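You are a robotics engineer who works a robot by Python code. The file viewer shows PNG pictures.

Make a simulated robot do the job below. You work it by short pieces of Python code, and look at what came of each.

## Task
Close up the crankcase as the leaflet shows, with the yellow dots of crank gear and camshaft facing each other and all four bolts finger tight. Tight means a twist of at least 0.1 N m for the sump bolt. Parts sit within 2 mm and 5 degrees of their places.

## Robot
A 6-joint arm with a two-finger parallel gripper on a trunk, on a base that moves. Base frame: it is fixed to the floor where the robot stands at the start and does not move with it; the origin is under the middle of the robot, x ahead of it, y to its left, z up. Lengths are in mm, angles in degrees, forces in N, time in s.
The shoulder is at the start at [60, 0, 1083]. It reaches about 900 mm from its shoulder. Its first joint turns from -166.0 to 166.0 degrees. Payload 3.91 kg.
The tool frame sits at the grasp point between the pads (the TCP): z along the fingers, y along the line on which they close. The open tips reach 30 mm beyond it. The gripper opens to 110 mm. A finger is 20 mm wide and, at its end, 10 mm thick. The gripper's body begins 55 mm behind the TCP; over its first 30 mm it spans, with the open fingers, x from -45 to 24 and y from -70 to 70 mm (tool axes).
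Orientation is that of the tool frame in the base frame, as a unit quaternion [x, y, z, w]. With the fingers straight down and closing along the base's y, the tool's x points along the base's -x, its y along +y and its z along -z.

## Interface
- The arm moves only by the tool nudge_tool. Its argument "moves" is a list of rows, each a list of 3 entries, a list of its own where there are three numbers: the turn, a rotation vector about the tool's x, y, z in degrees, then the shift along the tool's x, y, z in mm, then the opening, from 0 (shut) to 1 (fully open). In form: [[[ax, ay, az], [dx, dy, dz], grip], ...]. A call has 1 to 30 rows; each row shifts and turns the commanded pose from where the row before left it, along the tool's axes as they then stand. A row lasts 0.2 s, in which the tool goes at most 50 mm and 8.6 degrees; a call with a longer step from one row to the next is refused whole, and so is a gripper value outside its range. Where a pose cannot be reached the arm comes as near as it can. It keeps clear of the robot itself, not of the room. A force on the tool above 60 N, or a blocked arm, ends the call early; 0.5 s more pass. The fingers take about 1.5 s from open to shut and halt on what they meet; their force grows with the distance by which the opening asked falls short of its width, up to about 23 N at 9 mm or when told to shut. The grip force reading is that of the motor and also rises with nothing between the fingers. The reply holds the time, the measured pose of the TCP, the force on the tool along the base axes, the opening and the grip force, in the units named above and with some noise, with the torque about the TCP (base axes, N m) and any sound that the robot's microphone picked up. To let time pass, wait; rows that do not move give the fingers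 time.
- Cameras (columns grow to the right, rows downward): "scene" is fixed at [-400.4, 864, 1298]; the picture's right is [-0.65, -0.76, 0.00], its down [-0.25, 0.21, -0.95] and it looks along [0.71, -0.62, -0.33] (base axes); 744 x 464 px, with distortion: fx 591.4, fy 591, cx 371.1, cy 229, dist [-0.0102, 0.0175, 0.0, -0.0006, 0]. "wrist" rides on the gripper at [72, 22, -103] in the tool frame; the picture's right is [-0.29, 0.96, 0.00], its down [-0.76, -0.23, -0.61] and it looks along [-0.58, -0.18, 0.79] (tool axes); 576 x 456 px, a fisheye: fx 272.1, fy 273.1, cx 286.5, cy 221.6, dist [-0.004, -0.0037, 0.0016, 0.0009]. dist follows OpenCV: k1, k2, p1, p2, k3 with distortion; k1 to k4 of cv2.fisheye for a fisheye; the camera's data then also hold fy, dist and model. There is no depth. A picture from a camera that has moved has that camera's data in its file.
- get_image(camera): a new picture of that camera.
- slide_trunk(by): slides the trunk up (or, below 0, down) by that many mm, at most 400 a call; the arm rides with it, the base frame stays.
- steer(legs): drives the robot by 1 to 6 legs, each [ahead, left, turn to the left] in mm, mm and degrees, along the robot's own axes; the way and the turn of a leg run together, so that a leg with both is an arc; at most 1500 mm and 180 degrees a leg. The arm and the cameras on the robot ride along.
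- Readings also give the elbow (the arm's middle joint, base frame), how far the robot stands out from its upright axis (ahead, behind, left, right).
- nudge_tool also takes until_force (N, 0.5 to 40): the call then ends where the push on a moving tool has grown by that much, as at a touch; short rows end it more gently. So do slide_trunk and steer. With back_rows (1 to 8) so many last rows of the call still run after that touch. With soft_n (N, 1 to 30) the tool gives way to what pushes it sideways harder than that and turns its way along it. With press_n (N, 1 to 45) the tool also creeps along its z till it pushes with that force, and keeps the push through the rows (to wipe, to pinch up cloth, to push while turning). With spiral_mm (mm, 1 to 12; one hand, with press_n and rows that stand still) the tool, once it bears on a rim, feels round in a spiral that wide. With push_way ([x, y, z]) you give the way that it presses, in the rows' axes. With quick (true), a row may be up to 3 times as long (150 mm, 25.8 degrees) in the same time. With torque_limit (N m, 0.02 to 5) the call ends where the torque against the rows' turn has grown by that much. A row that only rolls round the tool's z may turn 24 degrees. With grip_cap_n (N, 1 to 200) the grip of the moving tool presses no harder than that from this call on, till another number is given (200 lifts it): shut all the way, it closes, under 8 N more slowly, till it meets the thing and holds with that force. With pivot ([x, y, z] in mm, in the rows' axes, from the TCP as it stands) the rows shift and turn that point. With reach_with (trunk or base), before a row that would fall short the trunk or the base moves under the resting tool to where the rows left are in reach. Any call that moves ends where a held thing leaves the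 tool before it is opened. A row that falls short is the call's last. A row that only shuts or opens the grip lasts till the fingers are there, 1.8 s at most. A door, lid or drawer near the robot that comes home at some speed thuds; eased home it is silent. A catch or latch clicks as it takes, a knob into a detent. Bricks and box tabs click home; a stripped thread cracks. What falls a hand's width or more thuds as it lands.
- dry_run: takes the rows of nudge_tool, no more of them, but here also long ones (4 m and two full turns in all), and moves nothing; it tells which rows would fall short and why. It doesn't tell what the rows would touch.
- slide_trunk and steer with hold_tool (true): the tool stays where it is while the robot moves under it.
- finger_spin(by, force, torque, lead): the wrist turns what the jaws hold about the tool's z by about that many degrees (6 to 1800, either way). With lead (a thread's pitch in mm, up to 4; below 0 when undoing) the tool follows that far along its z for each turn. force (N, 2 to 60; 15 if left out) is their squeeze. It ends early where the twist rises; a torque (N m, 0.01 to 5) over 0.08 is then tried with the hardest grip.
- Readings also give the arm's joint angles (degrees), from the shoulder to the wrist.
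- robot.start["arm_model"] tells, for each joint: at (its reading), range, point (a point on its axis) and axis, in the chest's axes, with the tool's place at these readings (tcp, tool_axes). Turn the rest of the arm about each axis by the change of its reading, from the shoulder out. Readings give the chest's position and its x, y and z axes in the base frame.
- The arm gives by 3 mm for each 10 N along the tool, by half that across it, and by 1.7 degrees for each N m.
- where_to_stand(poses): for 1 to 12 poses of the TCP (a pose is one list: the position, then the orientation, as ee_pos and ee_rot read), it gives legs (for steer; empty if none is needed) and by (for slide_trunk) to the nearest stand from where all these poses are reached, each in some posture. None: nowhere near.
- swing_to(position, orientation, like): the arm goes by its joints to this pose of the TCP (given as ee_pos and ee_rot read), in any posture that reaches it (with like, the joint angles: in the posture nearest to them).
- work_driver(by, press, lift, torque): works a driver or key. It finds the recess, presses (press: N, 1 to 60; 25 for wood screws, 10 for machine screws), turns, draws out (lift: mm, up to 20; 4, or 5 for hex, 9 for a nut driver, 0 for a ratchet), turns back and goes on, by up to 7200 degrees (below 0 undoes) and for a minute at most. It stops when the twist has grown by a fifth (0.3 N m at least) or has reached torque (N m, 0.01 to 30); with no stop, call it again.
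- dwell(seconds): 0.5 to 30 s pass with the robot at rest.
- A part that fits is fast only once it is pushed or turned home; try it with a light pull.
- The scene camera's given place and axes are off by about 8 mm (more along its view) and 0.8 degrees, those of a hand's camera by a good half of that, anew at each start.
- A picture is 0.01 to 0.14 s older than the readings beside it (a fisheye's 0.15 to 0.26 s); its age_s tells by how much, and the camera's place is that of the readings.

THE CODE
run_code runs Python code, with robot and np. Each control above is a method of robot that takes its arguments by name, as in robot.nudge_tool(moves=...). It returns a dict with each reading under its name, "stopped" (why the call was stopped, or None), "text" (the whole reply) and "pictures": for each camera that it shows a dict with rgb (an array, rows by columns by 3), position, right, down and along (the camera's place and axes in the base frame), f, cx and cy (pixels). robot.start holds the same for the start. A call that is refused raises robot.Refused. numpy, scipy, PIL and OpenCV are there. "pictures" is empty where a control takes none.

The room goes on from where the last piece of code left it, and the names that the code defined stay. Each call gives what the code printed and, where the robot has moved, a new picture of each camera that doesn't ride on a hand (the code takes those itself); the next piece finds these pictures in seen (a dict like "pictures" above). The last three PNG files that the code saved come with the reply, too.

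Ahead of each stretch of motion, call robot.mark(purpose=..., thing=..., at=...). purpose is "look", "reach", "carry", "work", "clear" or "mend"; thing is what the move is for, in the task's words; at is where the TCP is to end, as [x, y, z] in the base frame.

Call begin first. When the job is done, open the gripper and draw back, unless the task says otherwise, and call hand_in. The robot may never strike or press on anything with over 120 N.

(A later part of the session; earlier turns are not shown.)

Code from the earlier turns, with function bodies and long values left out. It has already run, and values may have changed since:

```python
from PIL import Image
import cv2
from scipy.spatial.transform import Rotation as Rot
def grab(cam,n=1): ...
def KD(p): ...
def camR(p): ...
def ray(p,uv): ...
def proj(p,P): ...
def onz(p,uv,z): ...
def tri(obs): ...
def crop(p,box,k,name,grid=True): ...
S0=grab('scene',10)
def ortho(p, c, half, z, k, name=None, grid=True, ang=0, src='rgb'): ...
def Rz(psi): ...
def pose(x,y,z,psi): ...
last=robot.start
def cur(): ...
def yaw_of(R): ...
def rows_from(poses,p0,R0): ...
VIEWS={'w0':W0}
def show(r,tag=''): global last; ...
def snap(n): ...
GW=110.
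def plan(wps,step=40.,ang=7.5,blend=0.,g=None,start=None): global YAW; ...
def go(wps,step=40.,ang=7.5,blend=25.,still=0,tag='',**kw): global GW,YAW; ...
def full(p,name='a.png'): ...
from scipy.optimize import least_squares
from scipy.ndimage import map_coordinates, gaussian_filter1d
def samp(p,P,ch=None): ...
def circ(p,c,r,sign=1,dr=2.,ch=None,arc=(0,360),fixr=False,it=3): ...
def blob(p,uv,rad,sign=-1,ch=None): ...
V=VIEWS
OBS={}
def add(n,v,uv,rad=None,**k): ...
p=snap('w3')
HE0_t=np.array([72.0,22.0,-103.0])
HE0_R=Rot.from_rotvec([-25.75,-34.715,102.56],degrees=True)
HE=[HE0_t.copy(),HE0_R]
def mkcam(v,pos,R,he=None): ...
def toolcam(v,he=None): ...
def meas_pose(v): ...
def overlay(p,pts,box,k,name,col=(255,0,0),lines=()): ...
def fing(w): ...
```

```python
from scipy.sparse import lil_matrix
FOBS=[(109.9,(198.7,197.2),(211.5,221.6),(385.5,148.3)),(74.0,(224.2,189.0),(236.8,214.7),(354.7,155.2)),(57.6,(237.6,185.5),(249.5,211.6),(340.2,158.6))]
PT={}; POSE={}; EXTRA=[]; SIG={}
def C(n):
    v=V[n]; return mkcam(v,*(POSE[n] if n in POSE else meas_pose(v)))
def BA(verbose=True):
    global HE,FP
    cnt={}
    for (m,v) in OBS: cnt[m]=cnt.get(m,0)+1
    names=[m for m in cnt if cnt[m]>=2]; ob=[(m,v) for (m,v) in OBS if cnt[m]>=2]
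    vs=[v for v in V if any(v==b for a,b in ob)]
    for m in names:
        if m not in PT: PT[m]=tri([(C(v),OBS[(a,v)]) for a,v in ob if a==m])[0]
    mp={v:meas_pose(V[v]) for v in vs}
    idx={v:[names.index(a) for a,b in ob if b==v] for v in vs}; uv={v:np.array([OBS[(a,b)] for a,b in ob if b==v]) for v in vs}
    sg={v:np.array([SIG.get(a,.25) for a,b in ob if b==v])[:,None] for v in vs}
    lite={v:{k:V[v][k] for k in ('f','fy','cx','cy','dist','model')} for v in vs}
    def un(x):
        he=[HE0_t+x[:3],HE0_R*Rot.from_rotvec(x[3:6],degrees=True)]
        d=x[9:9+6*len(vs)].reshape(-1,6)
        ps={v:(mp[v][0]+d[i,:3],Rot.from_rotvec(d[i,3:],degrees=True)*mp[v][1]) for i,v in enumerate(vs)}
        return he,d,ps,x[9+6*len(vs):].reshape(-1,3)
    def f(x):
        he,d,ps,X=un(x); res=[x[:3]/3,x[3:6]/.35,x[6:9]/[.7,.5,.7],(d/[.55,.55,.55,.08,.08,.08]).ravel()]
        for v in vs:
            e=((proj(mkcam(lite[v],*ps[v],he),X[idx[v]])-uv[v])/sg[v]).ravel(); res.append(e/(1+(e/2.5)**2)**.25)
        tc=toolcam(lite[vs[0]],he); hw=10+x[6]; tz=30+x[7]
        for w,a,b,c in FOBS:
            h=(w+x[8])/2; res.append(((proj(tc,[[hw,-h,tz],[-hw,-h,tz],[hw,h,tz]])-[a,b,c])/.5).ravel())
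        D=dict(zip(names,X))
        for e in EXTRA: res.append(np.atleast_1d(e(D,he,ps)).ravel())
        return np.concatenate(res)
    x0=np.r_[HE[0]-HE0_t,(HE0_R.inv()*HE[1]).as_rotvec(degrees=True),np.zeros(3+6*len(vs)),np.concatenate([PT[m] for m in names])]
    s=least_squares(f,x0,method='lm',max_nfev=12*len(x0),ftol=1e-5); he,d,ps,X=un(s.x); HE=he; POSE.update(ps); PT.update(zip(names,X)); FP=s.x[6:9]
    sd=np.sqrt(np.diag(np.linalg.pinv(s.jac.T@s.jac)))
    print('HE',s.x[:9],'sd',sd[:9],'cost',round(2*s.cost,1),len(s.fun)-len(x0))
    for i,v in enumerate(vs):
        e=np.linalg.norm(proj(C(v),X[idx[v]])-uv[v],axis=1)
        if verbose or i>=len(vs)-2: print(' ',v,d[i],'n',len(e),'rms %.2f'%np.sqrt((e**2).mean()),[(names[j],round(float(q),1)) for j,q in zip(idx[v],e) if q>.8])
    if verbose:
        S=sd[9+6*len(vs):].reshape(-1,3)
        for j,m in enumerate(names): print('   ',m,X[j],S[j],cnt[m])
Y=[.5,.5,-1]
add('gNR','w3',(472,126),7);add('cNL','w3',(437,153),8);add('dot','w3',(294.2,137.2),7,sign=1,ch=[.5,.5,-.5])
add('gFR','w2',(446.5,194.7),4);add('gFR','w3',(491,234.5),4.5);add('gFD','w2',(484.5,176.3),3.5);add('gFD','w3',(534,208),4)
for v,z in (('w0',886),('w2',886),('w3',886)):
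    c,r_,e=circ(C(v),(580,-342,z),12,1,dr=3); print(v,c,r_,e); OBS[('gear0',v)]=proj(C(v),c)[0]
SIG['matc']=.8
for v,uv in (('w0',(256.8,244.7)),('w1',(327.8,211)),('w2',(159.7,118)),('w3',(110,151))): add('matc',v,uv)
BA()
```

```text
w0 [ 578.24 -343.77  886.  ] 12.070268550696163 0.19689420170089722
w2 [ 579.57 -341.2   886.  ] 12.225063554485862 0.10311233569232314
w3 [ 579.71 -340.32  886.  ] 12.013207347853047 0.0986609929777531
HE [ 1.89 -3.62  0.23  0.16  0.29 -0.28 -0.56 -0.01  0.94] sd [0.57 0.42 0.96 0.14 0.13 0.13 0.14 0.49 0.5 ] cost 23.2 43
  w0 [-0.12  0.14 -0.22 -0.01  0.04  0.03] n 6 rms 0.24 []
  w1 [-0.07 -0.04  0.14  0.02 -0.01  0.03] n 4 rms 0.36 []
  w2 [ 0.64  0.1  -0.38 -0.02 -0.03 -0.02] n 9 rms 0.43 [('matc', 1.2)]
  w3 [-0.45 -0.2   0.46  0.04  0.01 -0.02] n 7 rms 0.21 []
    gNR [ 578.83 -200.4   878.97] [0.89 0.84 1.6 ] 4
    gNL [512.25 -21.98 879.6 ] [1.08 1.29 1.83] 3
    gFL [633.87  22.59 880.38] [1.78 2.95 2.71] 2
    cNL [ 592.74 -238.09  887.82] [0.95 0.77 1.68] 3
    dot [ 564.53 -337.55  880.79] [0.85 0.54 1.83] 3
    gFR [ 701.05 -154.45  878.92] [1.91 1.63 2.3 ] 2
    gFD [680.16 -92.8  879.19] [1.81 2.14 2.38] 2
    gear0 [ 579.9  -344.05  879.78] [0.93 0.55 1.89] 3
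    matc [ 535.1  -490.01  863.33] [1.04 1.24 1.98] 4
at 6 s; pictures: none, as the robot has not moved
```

```python
def cur():
    if CUR is not None: return CUR
    return np.array(last['ee_pos'],float),Rot.from_quat(last['ee_rot'])
_show=show
def show(r,tag=''):
    global CUR
    CUR=None; r=dict(r); r.pop("joints allow a turn about the tool's z of",None); return _show(r,tag)
def snap(n):
    global CUR
    v=VIEWS[n]=grab('wrist'); v['ee']=(np.array(last['ee_pos'],float),Rot.from_quat(last['ee_rot'])); v['w']=last['gripper_width']; CUR=meas_pose(v); return C(n)
def grip(w,cap=None,still=0,**kw):
    global GW
    GW=w
    if cap: kw['grip_cap_n']=cap
    return show(robot.nudge_tool(moves=[[[0,0,0],[0,0,0],w/110]]*(1+still),**kw),'grip')
CUR=POSE['w3']
go([((579.9,-344,900.5),2.2,56)],step=20)
p=snap('w4')
grip(0)
p=snap('w5'); full(p); ortho(p,(580,-344),40,880,12,'b.png'); ortho(C('w4'),(580,-344),40,880,12,'c.png');print(C('w4')['tool'][0],cur()[0])
```

```text
t 7.3 pos [580.7, -342.6, 903.0] yaw 1.95 tilt [-0.12  0.11] F [-0.7, -1.0, 7.2] T [0.19, 0.1, 0.05] w 57.5 gf 0.0 stop None
grip t 8.4 pos [580.7, -342.6, 903.0] yaw 1.95 tilt [-0.12  0.11] F [-0.5, -1.6, 9.9] T [0.05, 0.03, 0.02] w 47.0 gf 22.8 stop None
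    {'mean force': [-1.32, -1.17, 8.96]}
[ 580.4  -343.    901.98] [ 580.45 -342.95  901.98]
at 8 s; pictures: scene, a.png, b.png, c.png
```

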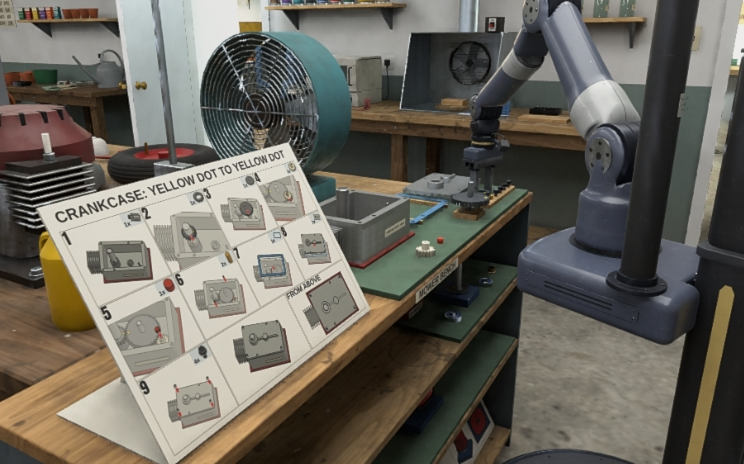

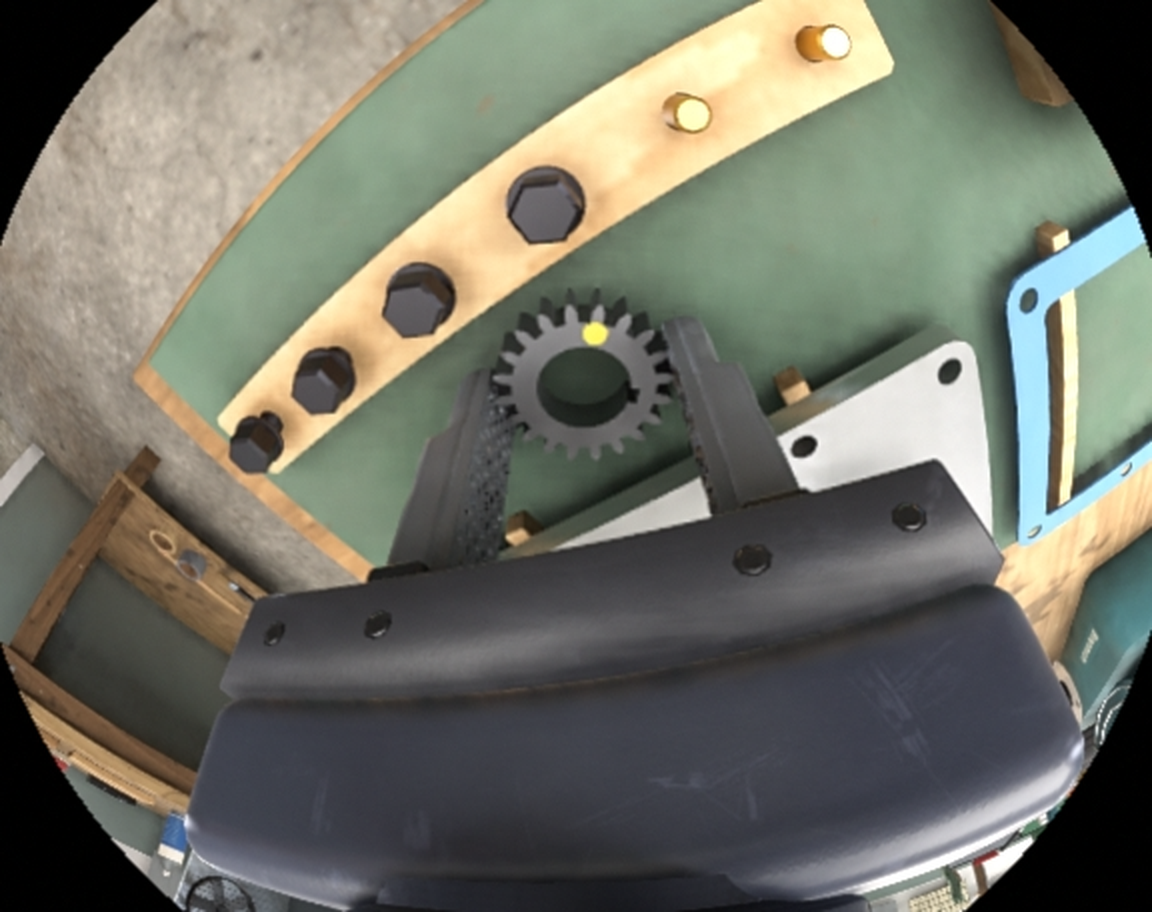

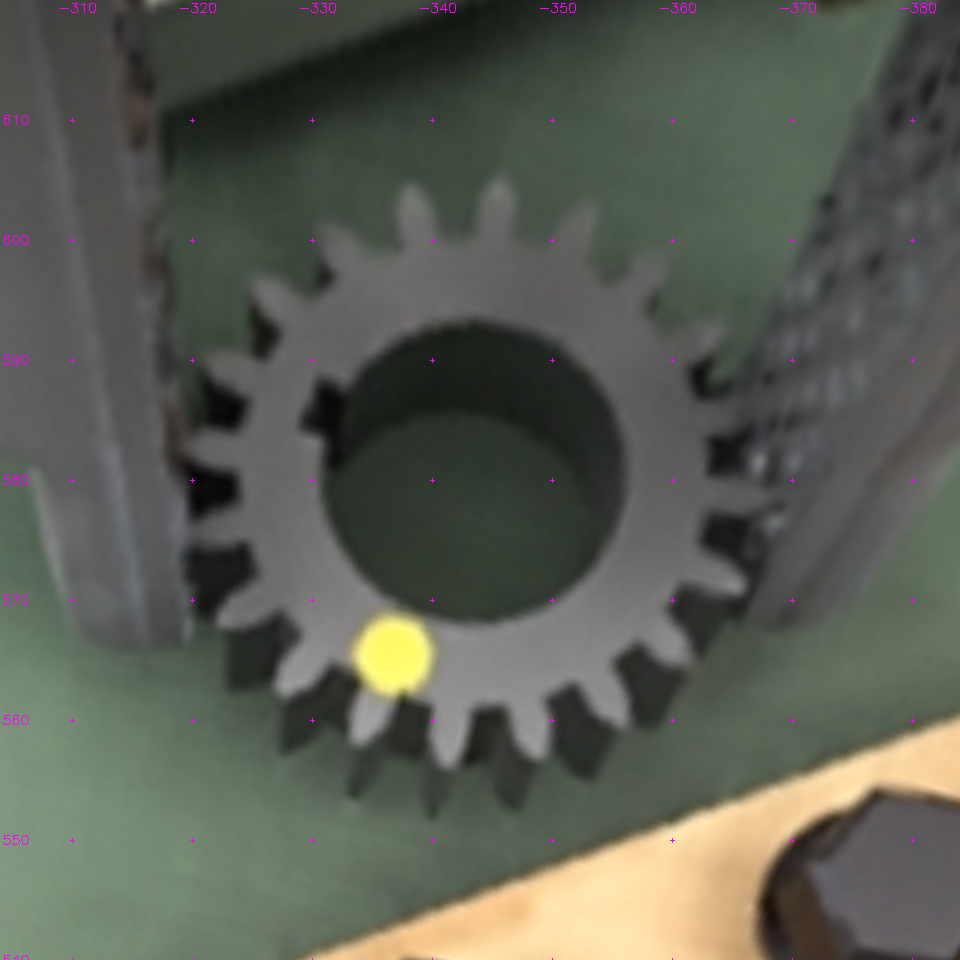

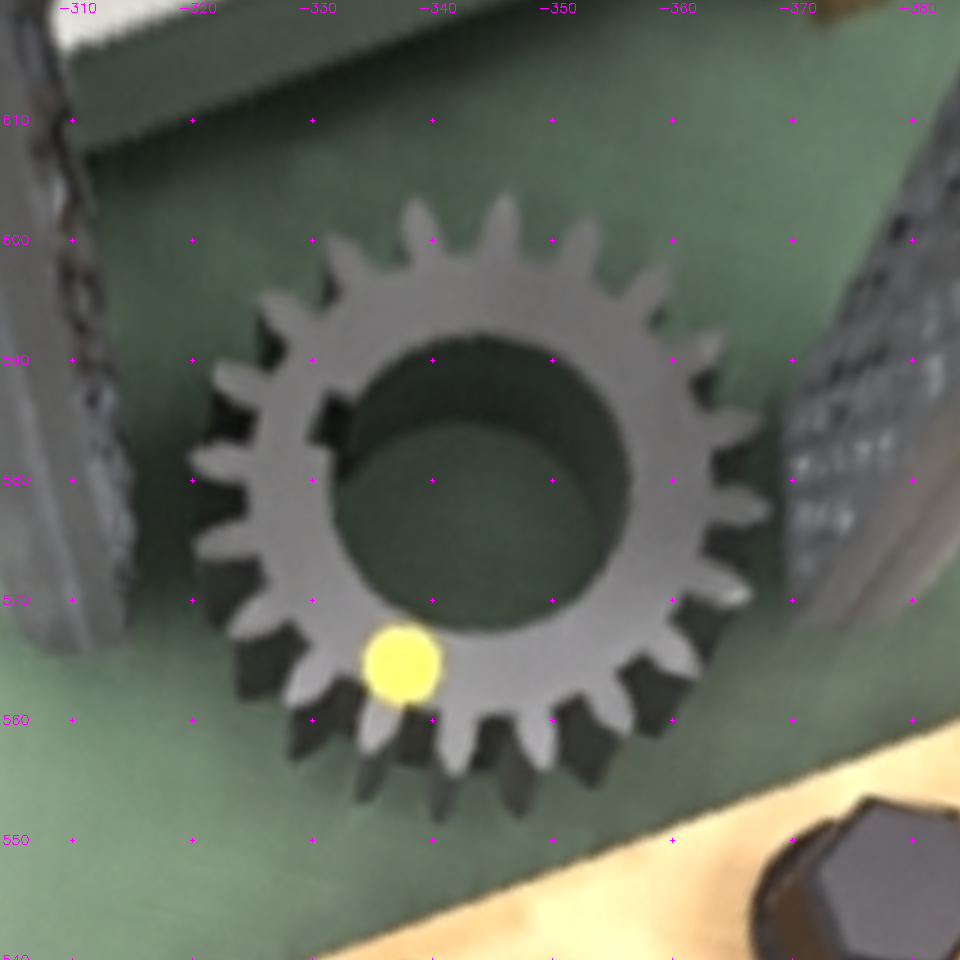

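```python
def addc(n,v,r,sign=1,c=None,show=True,**k):
    c=PT[n] if c is None else c
    c2,r2,e=circ(C(v),c,r,sign,**k); OBS[(n,v)]=proj(C(v),c2)[0]
    if show: print(n,v,c2,'d',c2[:2]-np.array(c)[:2],'r %.2f e %.2f'%(r2,e))
for v in ('w2','w3','w4'):
    for n in ('gNR','gFR','gFD','cNL'): addc(n,v,3.8,ch=[0,0,1],dr=2.5)
    addc('gear0',v,12.5); addc('dot',v,3.3,-1,ch=[.5,.5,-.5],dr=1.5)
add('cND','w2',(351.5,143.7),5);add('cND','w4',(402,223),9)
add('matc','w4',(75,181.5))
add('dw1','w2',(352.5,43),None);add('dw1','w3',(381,29.3));add('dw1','w4',(416,20.7))
SIG['dw1']=.5
add('spot','w3',(256,51.5),5,sign=1,ch=[1,-1,0]);add('spot','w4',(242,51.5),7,sign=1,ch=[1,-1,0]);SIG['spot']=.4
BA()
crop(V['w4'],(90,0,460,250),4,'a.png');crop(V['w3'],(90,0,460,250),4,'b.png')
```

```text
gNR w2 [ 578.79 -200.13  878.97] d [-0.04  0.28] r 4.14 e 0.09
gFR w2 [ 701.16 -154.66  878.92] d [ 0.1  -0.21] r 3.87 e 0.09
gFD w2 [680.15 -92.88 879.19] d [-0.01 -0.08] r 3.97 e 0.06
cNL w2 [ 592.75 -237.91  887.82] d [0.01 0.19] r 4.11 e 0.08
gear0 w2 [ 579.78 -344.18  879.78] d [-0.12 -0.14] r 12.48 e 0.13
dot w2 [ 564.49 -337.62  880.79] d [-0.04 -0.07] r 3.59 e 0.06
gNR w3 [ 578.84 -200.49  878.97] d [ 0.02 -0.08] r 4.19 e 0.08
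gFR w3 [ 700.91 -154.77  878.92] d [-0.14 -0.32] r 4.36 e 0.10
gFD w3 [679.92 -93.15 879.19] d [-0.24 -0.36] r 4.23 e 0.13
cNL w3 [ 592.83 -238.13  887.82] d [ 0.09 -0.04] r 4.31 e 0.09
gear0 w3 [ 579.98 -343.97  879.78] d [0.07 0.08] r 12.45 e 0.10
dot w3 [ 564.57 -337.51  880.79] d [0.04 0.04] r 3.22 e 0.10
gNR w4 [ 579.05 -199.4   878.97] d [0.22 1.  ] r 4.39 e 0.07
gFR w4 [ 702.42 -153.49  878.92] d [1.36 0.96] r 4.30 e 0.17
gFD w4 [681.04 -91.33 879.19] d [0.88 1.46] r 4.21 e 0.29
cNL w4 [ 592.89 -237.57  887.82] d [0.15 0.52] r 4.39 e 0.08
gear0 w4 [ 579.71 -344.02  879.78] d [-0.2   0.03] r 12.56 e 0.07
dot w4 [ 564.18 -337.46  880.79] d [-0.35  0.1 ] r 3.25 e 0.05
HE [ 1.88 -3.71  0.2   0.17  0.31 -0.26 -0.56 -0.01  0.95] sd [0.55 0.36 0.96 0.12 0.11 0.13 0.14 0.49 0.5 ] cost 35.6 62
  w0 [-0.12  0.1  -0.21 -0.01  0.04  0.02] n 6 rms 0.52 [('matc', 1.3)]
  w1 [ 0.02  0.02  0.14  0.01 -0.02  0.03] n 4 rms 0.57 [('matc', 1.1)]
  w2 [ 0.53  0.12 -0.31 -0.03 -0.02 -0.04] n 11 rms 0.37 [('matc', 1.1)]
  w3 [-0.74 -0.2   0.83  0.04  0.   -0.05] n 9 rms 0.37 [('matc', 1.1)]
  w4 [ 0.31 -0.04 -0.45  0.    0.    0.05] n 10 rms 0.50 [('matc', 1.6)]
    gNR [ 578.62 -200.43  879.59] [0.77 0.7  1.35] 5
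    gNL [512.21 -21.98 880.01] [1.01 1.17 1.67] 3
    gFL [633.79  22.52 880.82] [1.69 2.84 2.54] 2
    cNL [ 592.74 -237.94  887.96] [0.8  0.61 1.35] 4
    dot [ 564.4  -337.51  880.65] [0.77 0.4  1.59] 4
    gFR [ 700.4  -155.22  879.91] [1.36 1.13 1.6 ] 3
    gFD [679.62 -93.35 879.97] [1.32 1.47 1.67] 3
    gear0 [ 579.73 -344.    879.86] [0.83 0.42 1.55] 4
    matc [ 534.64 -489.11  866.12] [0.86 1.13 1.67] 5
    cND [ 608.02 -285.36  887.99] [0.95 0.51 1.46] 2
    dw1 [ 503.64 -272.54  892.33] [0.64 0.93 2.33] 3
    spot [ 504.01 -347.79  868.12] [0.63 1.17 8.19] 2
at 8 s; pictures: a.png, b.png
```

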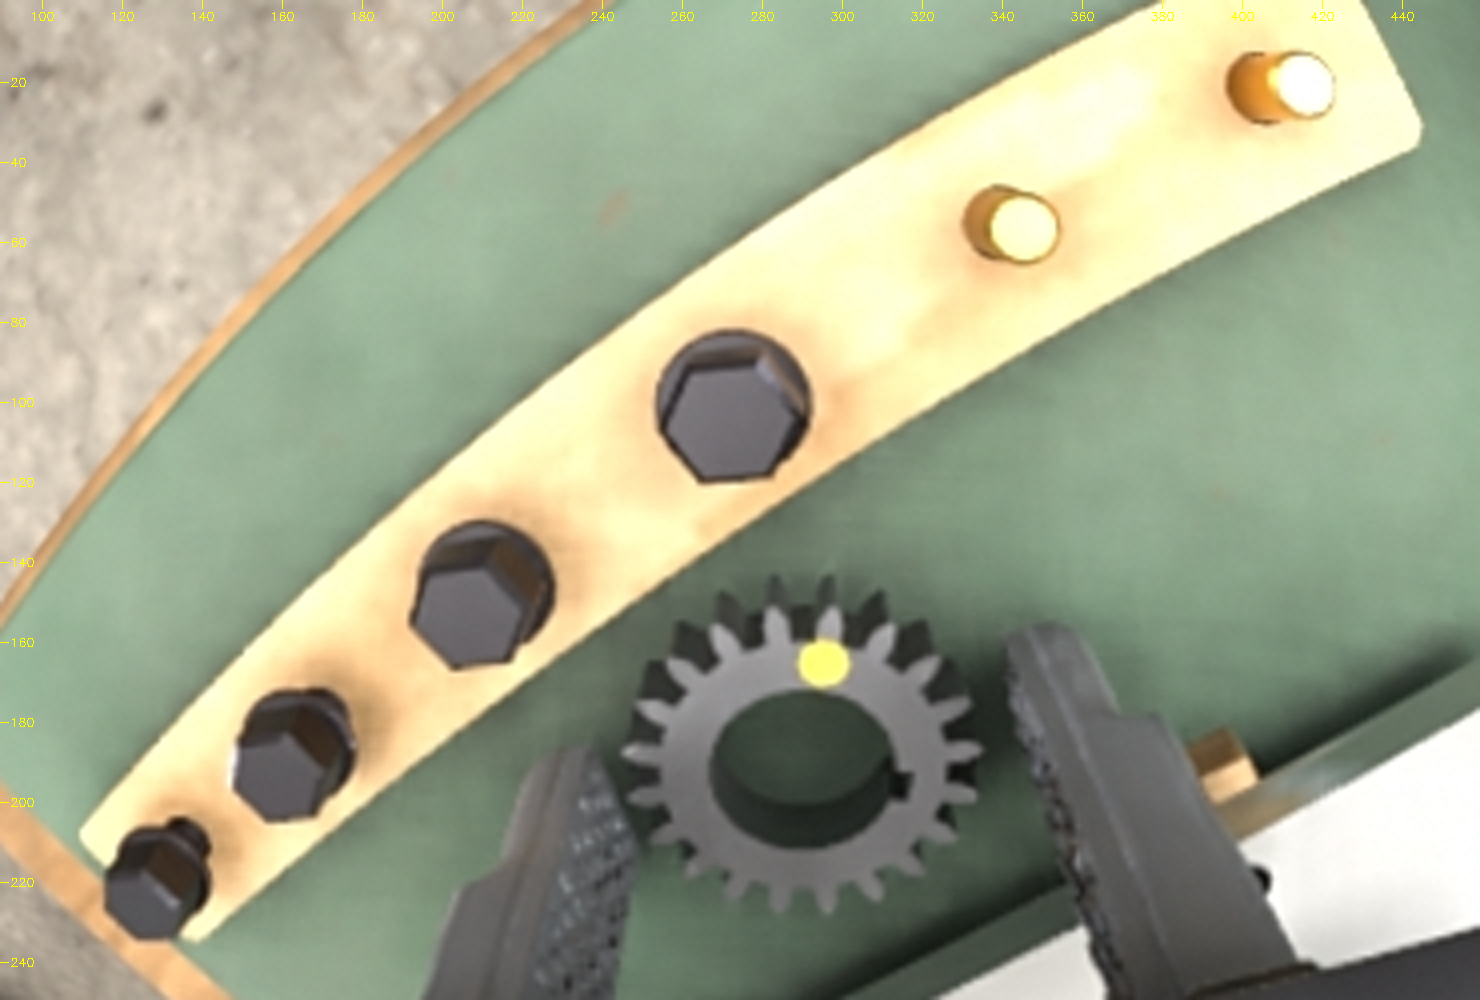

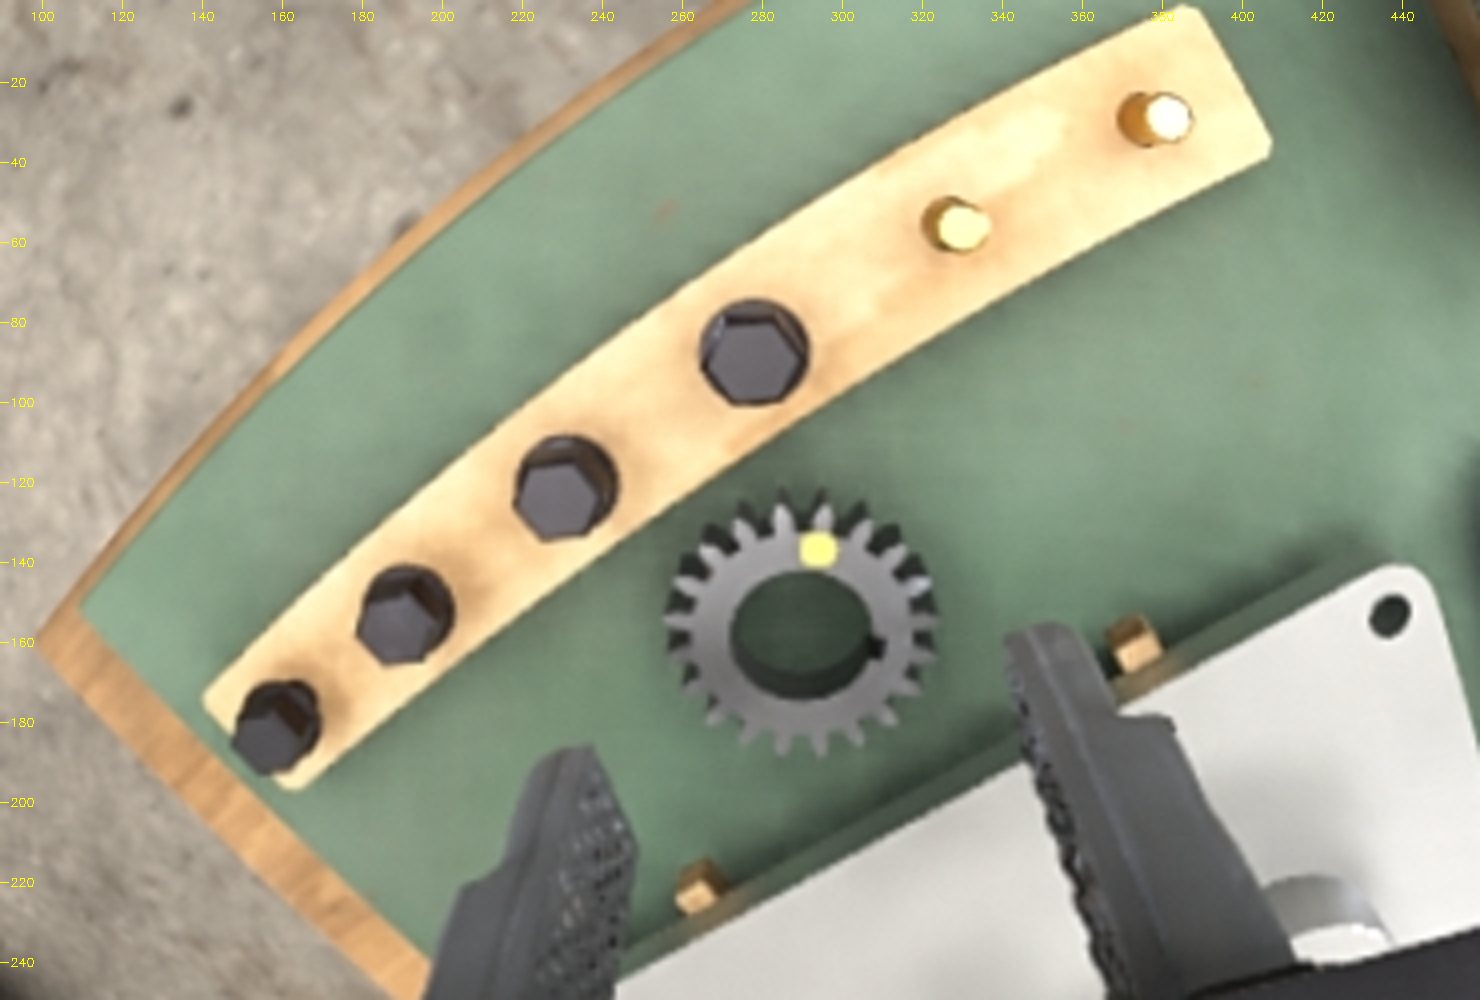

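```python
for k in [k for k in OBS if k[0] in('matc','spot')]: del OBS[k]
robot.mark(purpose='carry',thing='crank gear',at=[497,182,1040])
go([((580,-343,1000),10),((522,60,1075),110)],blend=70)
p=snap('w6'); full(p); ortho(p,(500,100),(170,200),958,4,'b.png')
```

```text
t 12.9 pos [524.0, 61.6, 1070.1] yaw 109.95 tilt [ 0.38 -0.26] F [-0.6, 0.1, -1.3] T [0.0, 0.03, 0.01] w 47.1 gf 22.9 stop None
at 13 s; pictures: scene, a.png, b.png
```

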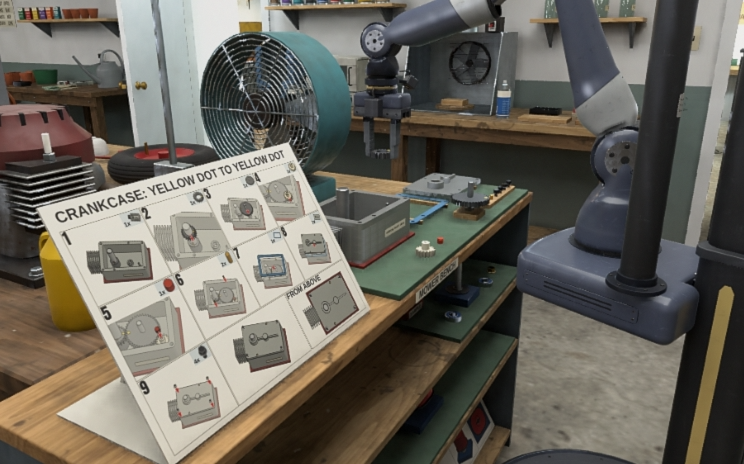

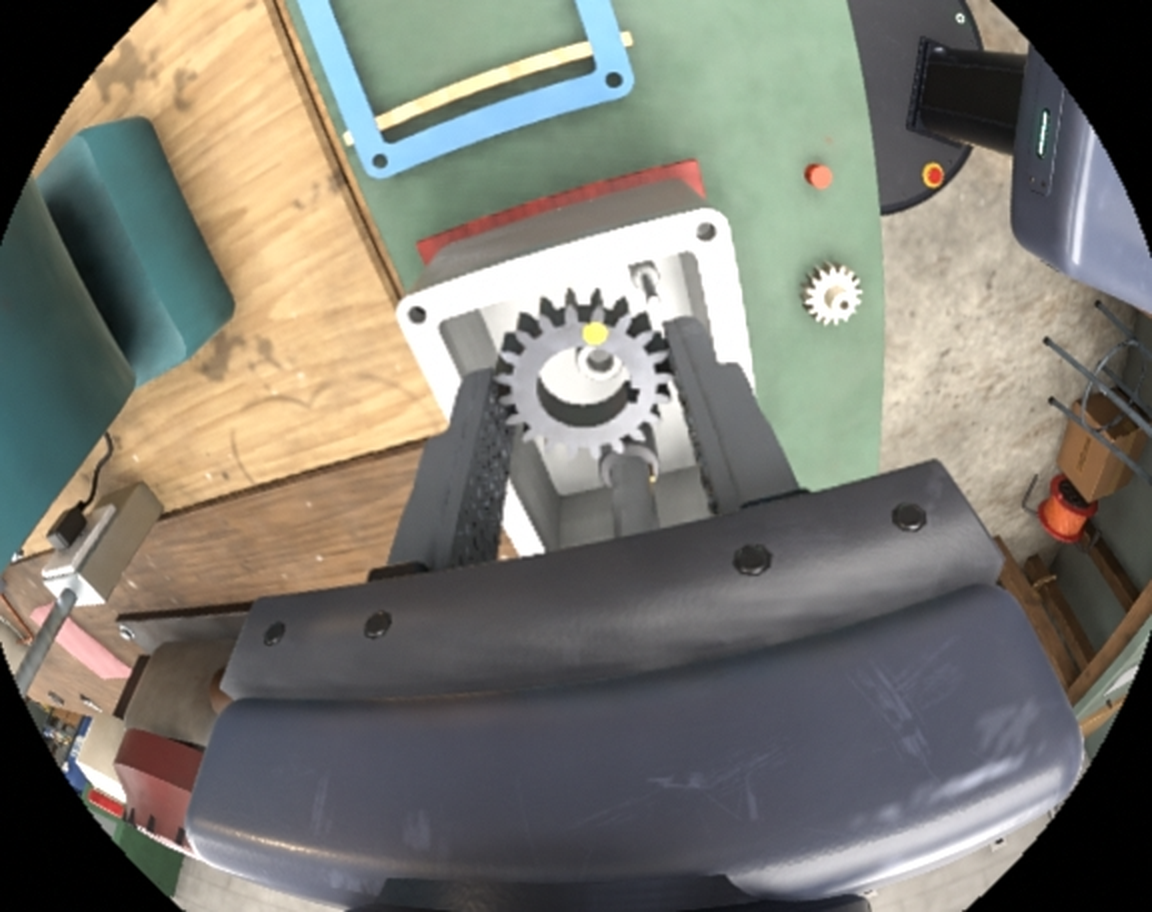

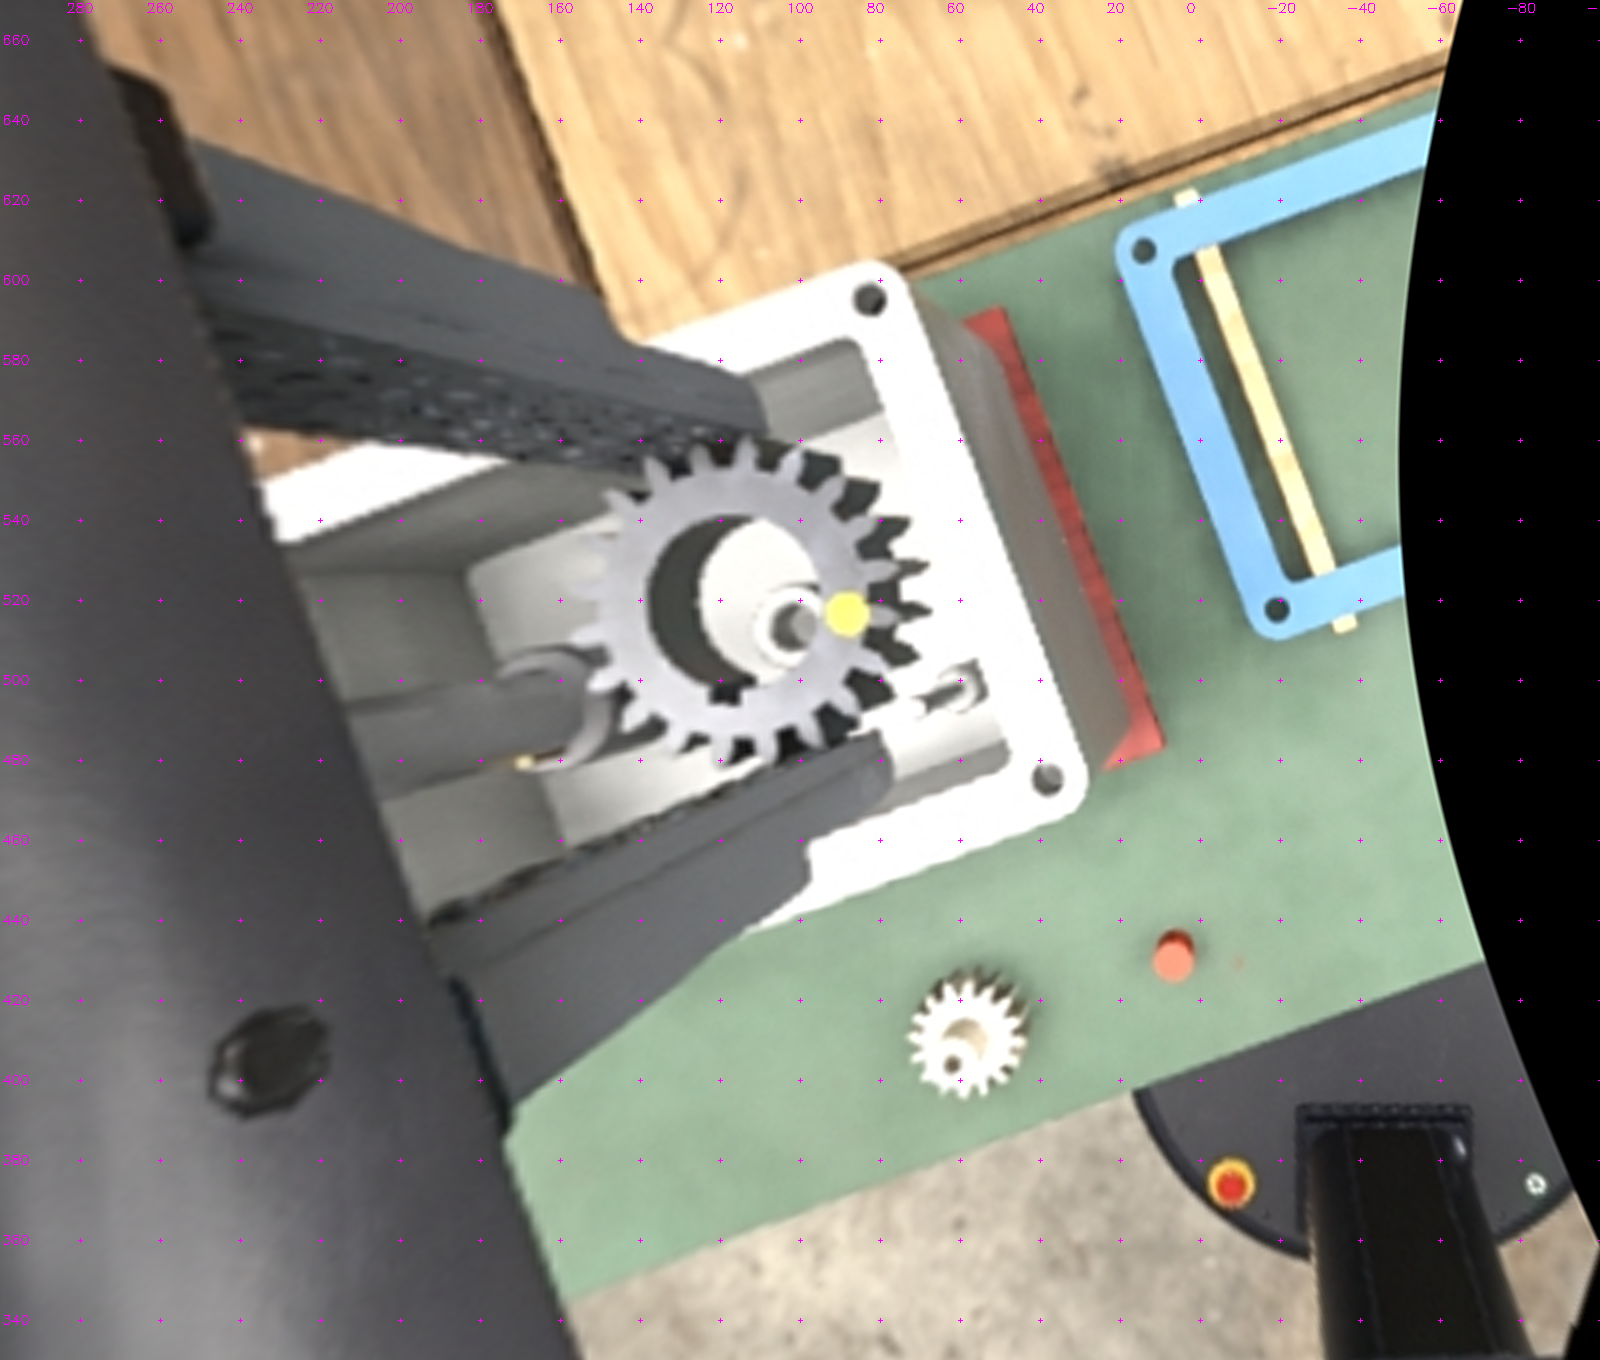

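```python
addc('gNL','w6',4,ch=[0,0,1],dr=3.5);addc('gFL','w6',4,c=onz(C('w6'),(189.5,80.5),880),ch=[0,0,1],dr=2.5)
addc('kNR','w6',4,c=(475.5,38,958));addc('kFR','w6',4,c=(595,82.5,958))
add('kNR','w0',(526.4,185.4),2.8);add('kFR','w0',(527.6,230.5),2.3);add('kND','w0',(571,151.5),2.3);add('kFD','w0',(547.7,216.4),2)
add('gov','w0',(529.2,115.1),2);add('gov','w6',(421.3,150),3.5)
BA()
print(tri([(C('w6'),proj(C('w6'),(489,195,958))[0]),(S0,(342,205))]))
print(onz(C('w0'),OBS[('kND','w0')],PT['kNR'][2]),onz(C('w0'),OBS[('kFD','w0')],PT['kNR'][2]))
crop(V['w6'],(240,110,380,280),8,'a.png')
```

```text
gNL w6 [512.61 -21.39 880.01] d [0.4  0.59] r 4.25 e 0.03
gFL w6 [634.92  23.9  880.  ] d [ 0.03 -0.4 ] r 4.15 e 0.10
kNR w6 [475.05  38.02 958.  ] d [-0.45  0.02] r 3.96 e 0.07
kFR w6 [594.93  82.45 958.  ] d [-0.07 -0.05] r 4.10 e 0.06
HE [ 1.77 -3.77  0.28  0.19  0.32 -0.24 -0.59 -0.01  0.88] sd [0.46 0.32 0.82 0.1  0.09 0.09 0.13 0.49 0.43] cost 25.3 61
  w0 [-0.11  0.15 -0.24 -0.    0.03  0.01] n 8 rms 0.08 []
  w1 [-0.07  0.02  0.1   0.02 -0.01  0.03] n 3 rms 0.12 []
  w2 [ 0.64  0.07 -0.3  -0.02 -0.03 -0.03] n 10 rms 0.14 []
  w3 [-0.67 -0.21  0.76  0.06 -0.   -0.05] n 7 rms 0.14 []
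  w4 [ 0.32 -0.03 -0.35 -0.04  0.01  0.05] n 8 rms 0.08 []
  w6 [-0.1  -0.01  0.04 -0.    0.01  0.01] n 5 rms 0.05 []
    gNR [ 578.85 -200.28  879.34] [0.59 0.58 1.29] 5
    gNL [512.44 -21.45 879.66] [0.53 0.6  1.38] 4
    gFL [634.68  23.9  879.84] [0.8  0.8  1.58] 3
    cNL [ 592.95 -237.88  887.77] [0.66 0.52 1.31] 4
    dot [ 564.61 -337.52  880.36] [0.7  0.35 1.56] 4
    gFR [ 700.81 -155.03  879.61] [1.24 1.05 1.54] 3
    gFD [680.07 -93.02 879.64] [1.16 1.39 1.6 ] 3
    gear0 [ 579.92 -344.02  879.64] [0.77 0.37 1.53] 4
    cND [ 608.26 -285.33  887.79] [0.87 0.45 1.42] 2
    dw1 [ 503.77 -272.57  892.39] [0.46 0.9  2.33] 3
    kNR [473.83  39.03 953.88] [0.54 0.64 1.37] 2
    kFR [596.02  84.41 953.59] [0.78 1.03 1.8 ] 2
    gov [366.04  84.15 894.45] [0.69 0.79 1.52] 2
(array([486.64, 180.82, 965.29]), [6.77, 6.77])
[423.14 170.54 953.88] [575.67 146.2  953.88]
at 13 s; pictures: a.png
```

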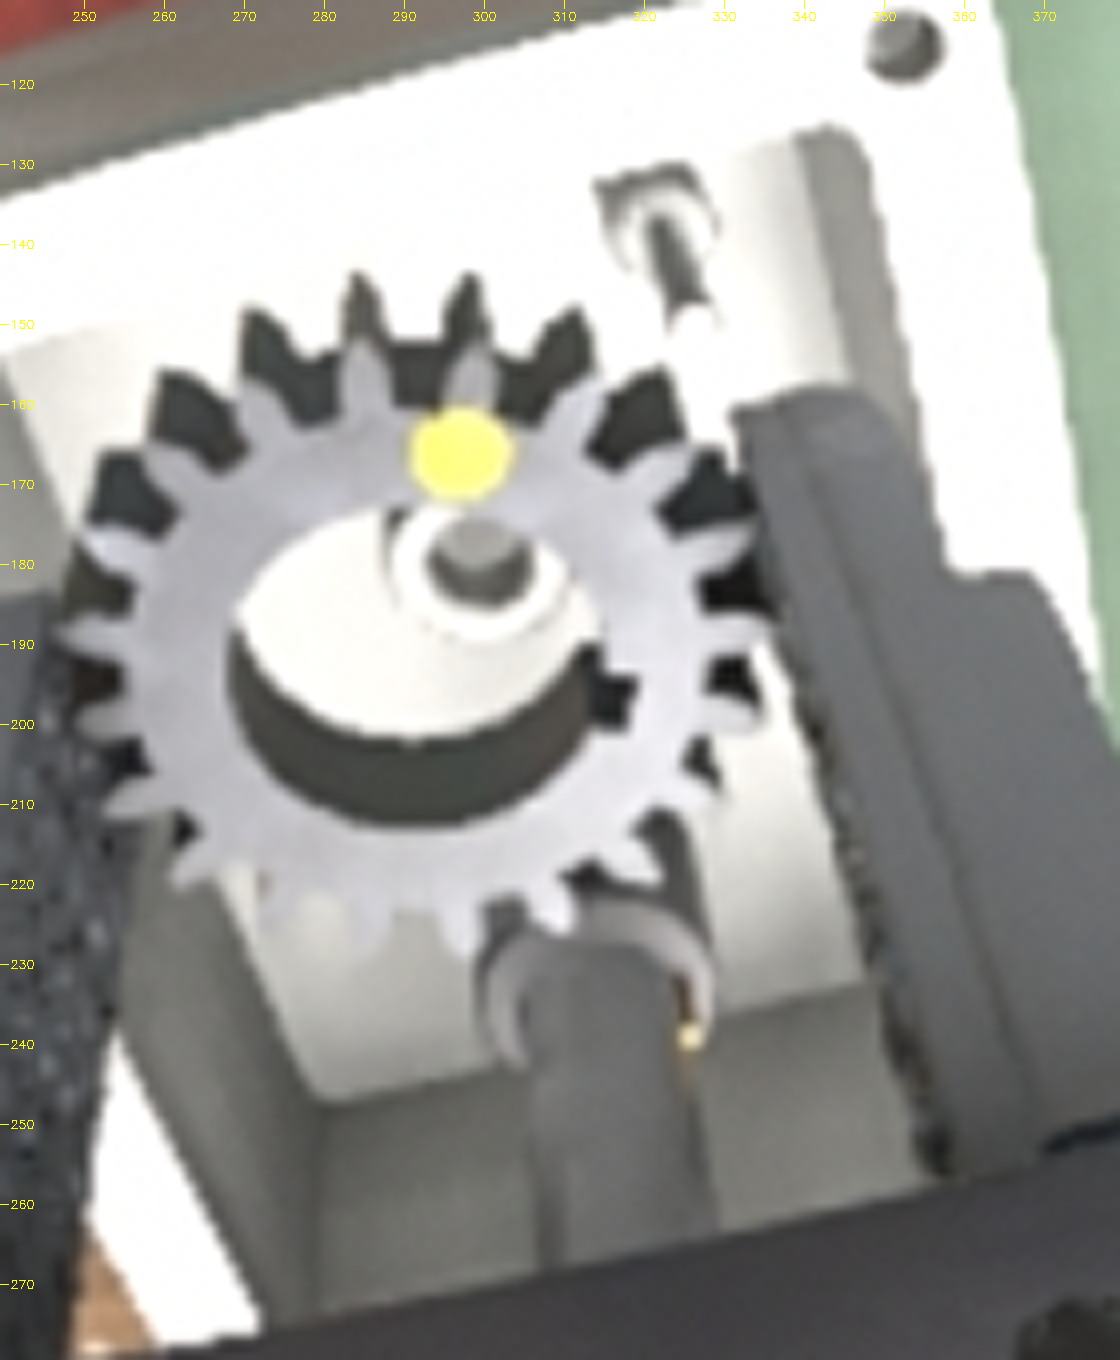

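```python
CUR=POSE['w6']
go([((484.3,198,1068),136.5)])
p=snap('w7'); full(p); ortho(p,(500,151),(120,130),954,5,'b.png'); ortho(p,(490,190),50,920,10,'c.png')
```

```text
t 14.4 pos [484.2, 197.7, 1070.3] yaw 136.72 tilt [-0.51 -0.04] F [-0.1, -0.2, -0.3] T [0.03, 0.01, 0.02] w 47.1 gf 23.0 stop None
at 14 s; pictures: scene, a.png, b.png, c.png
```

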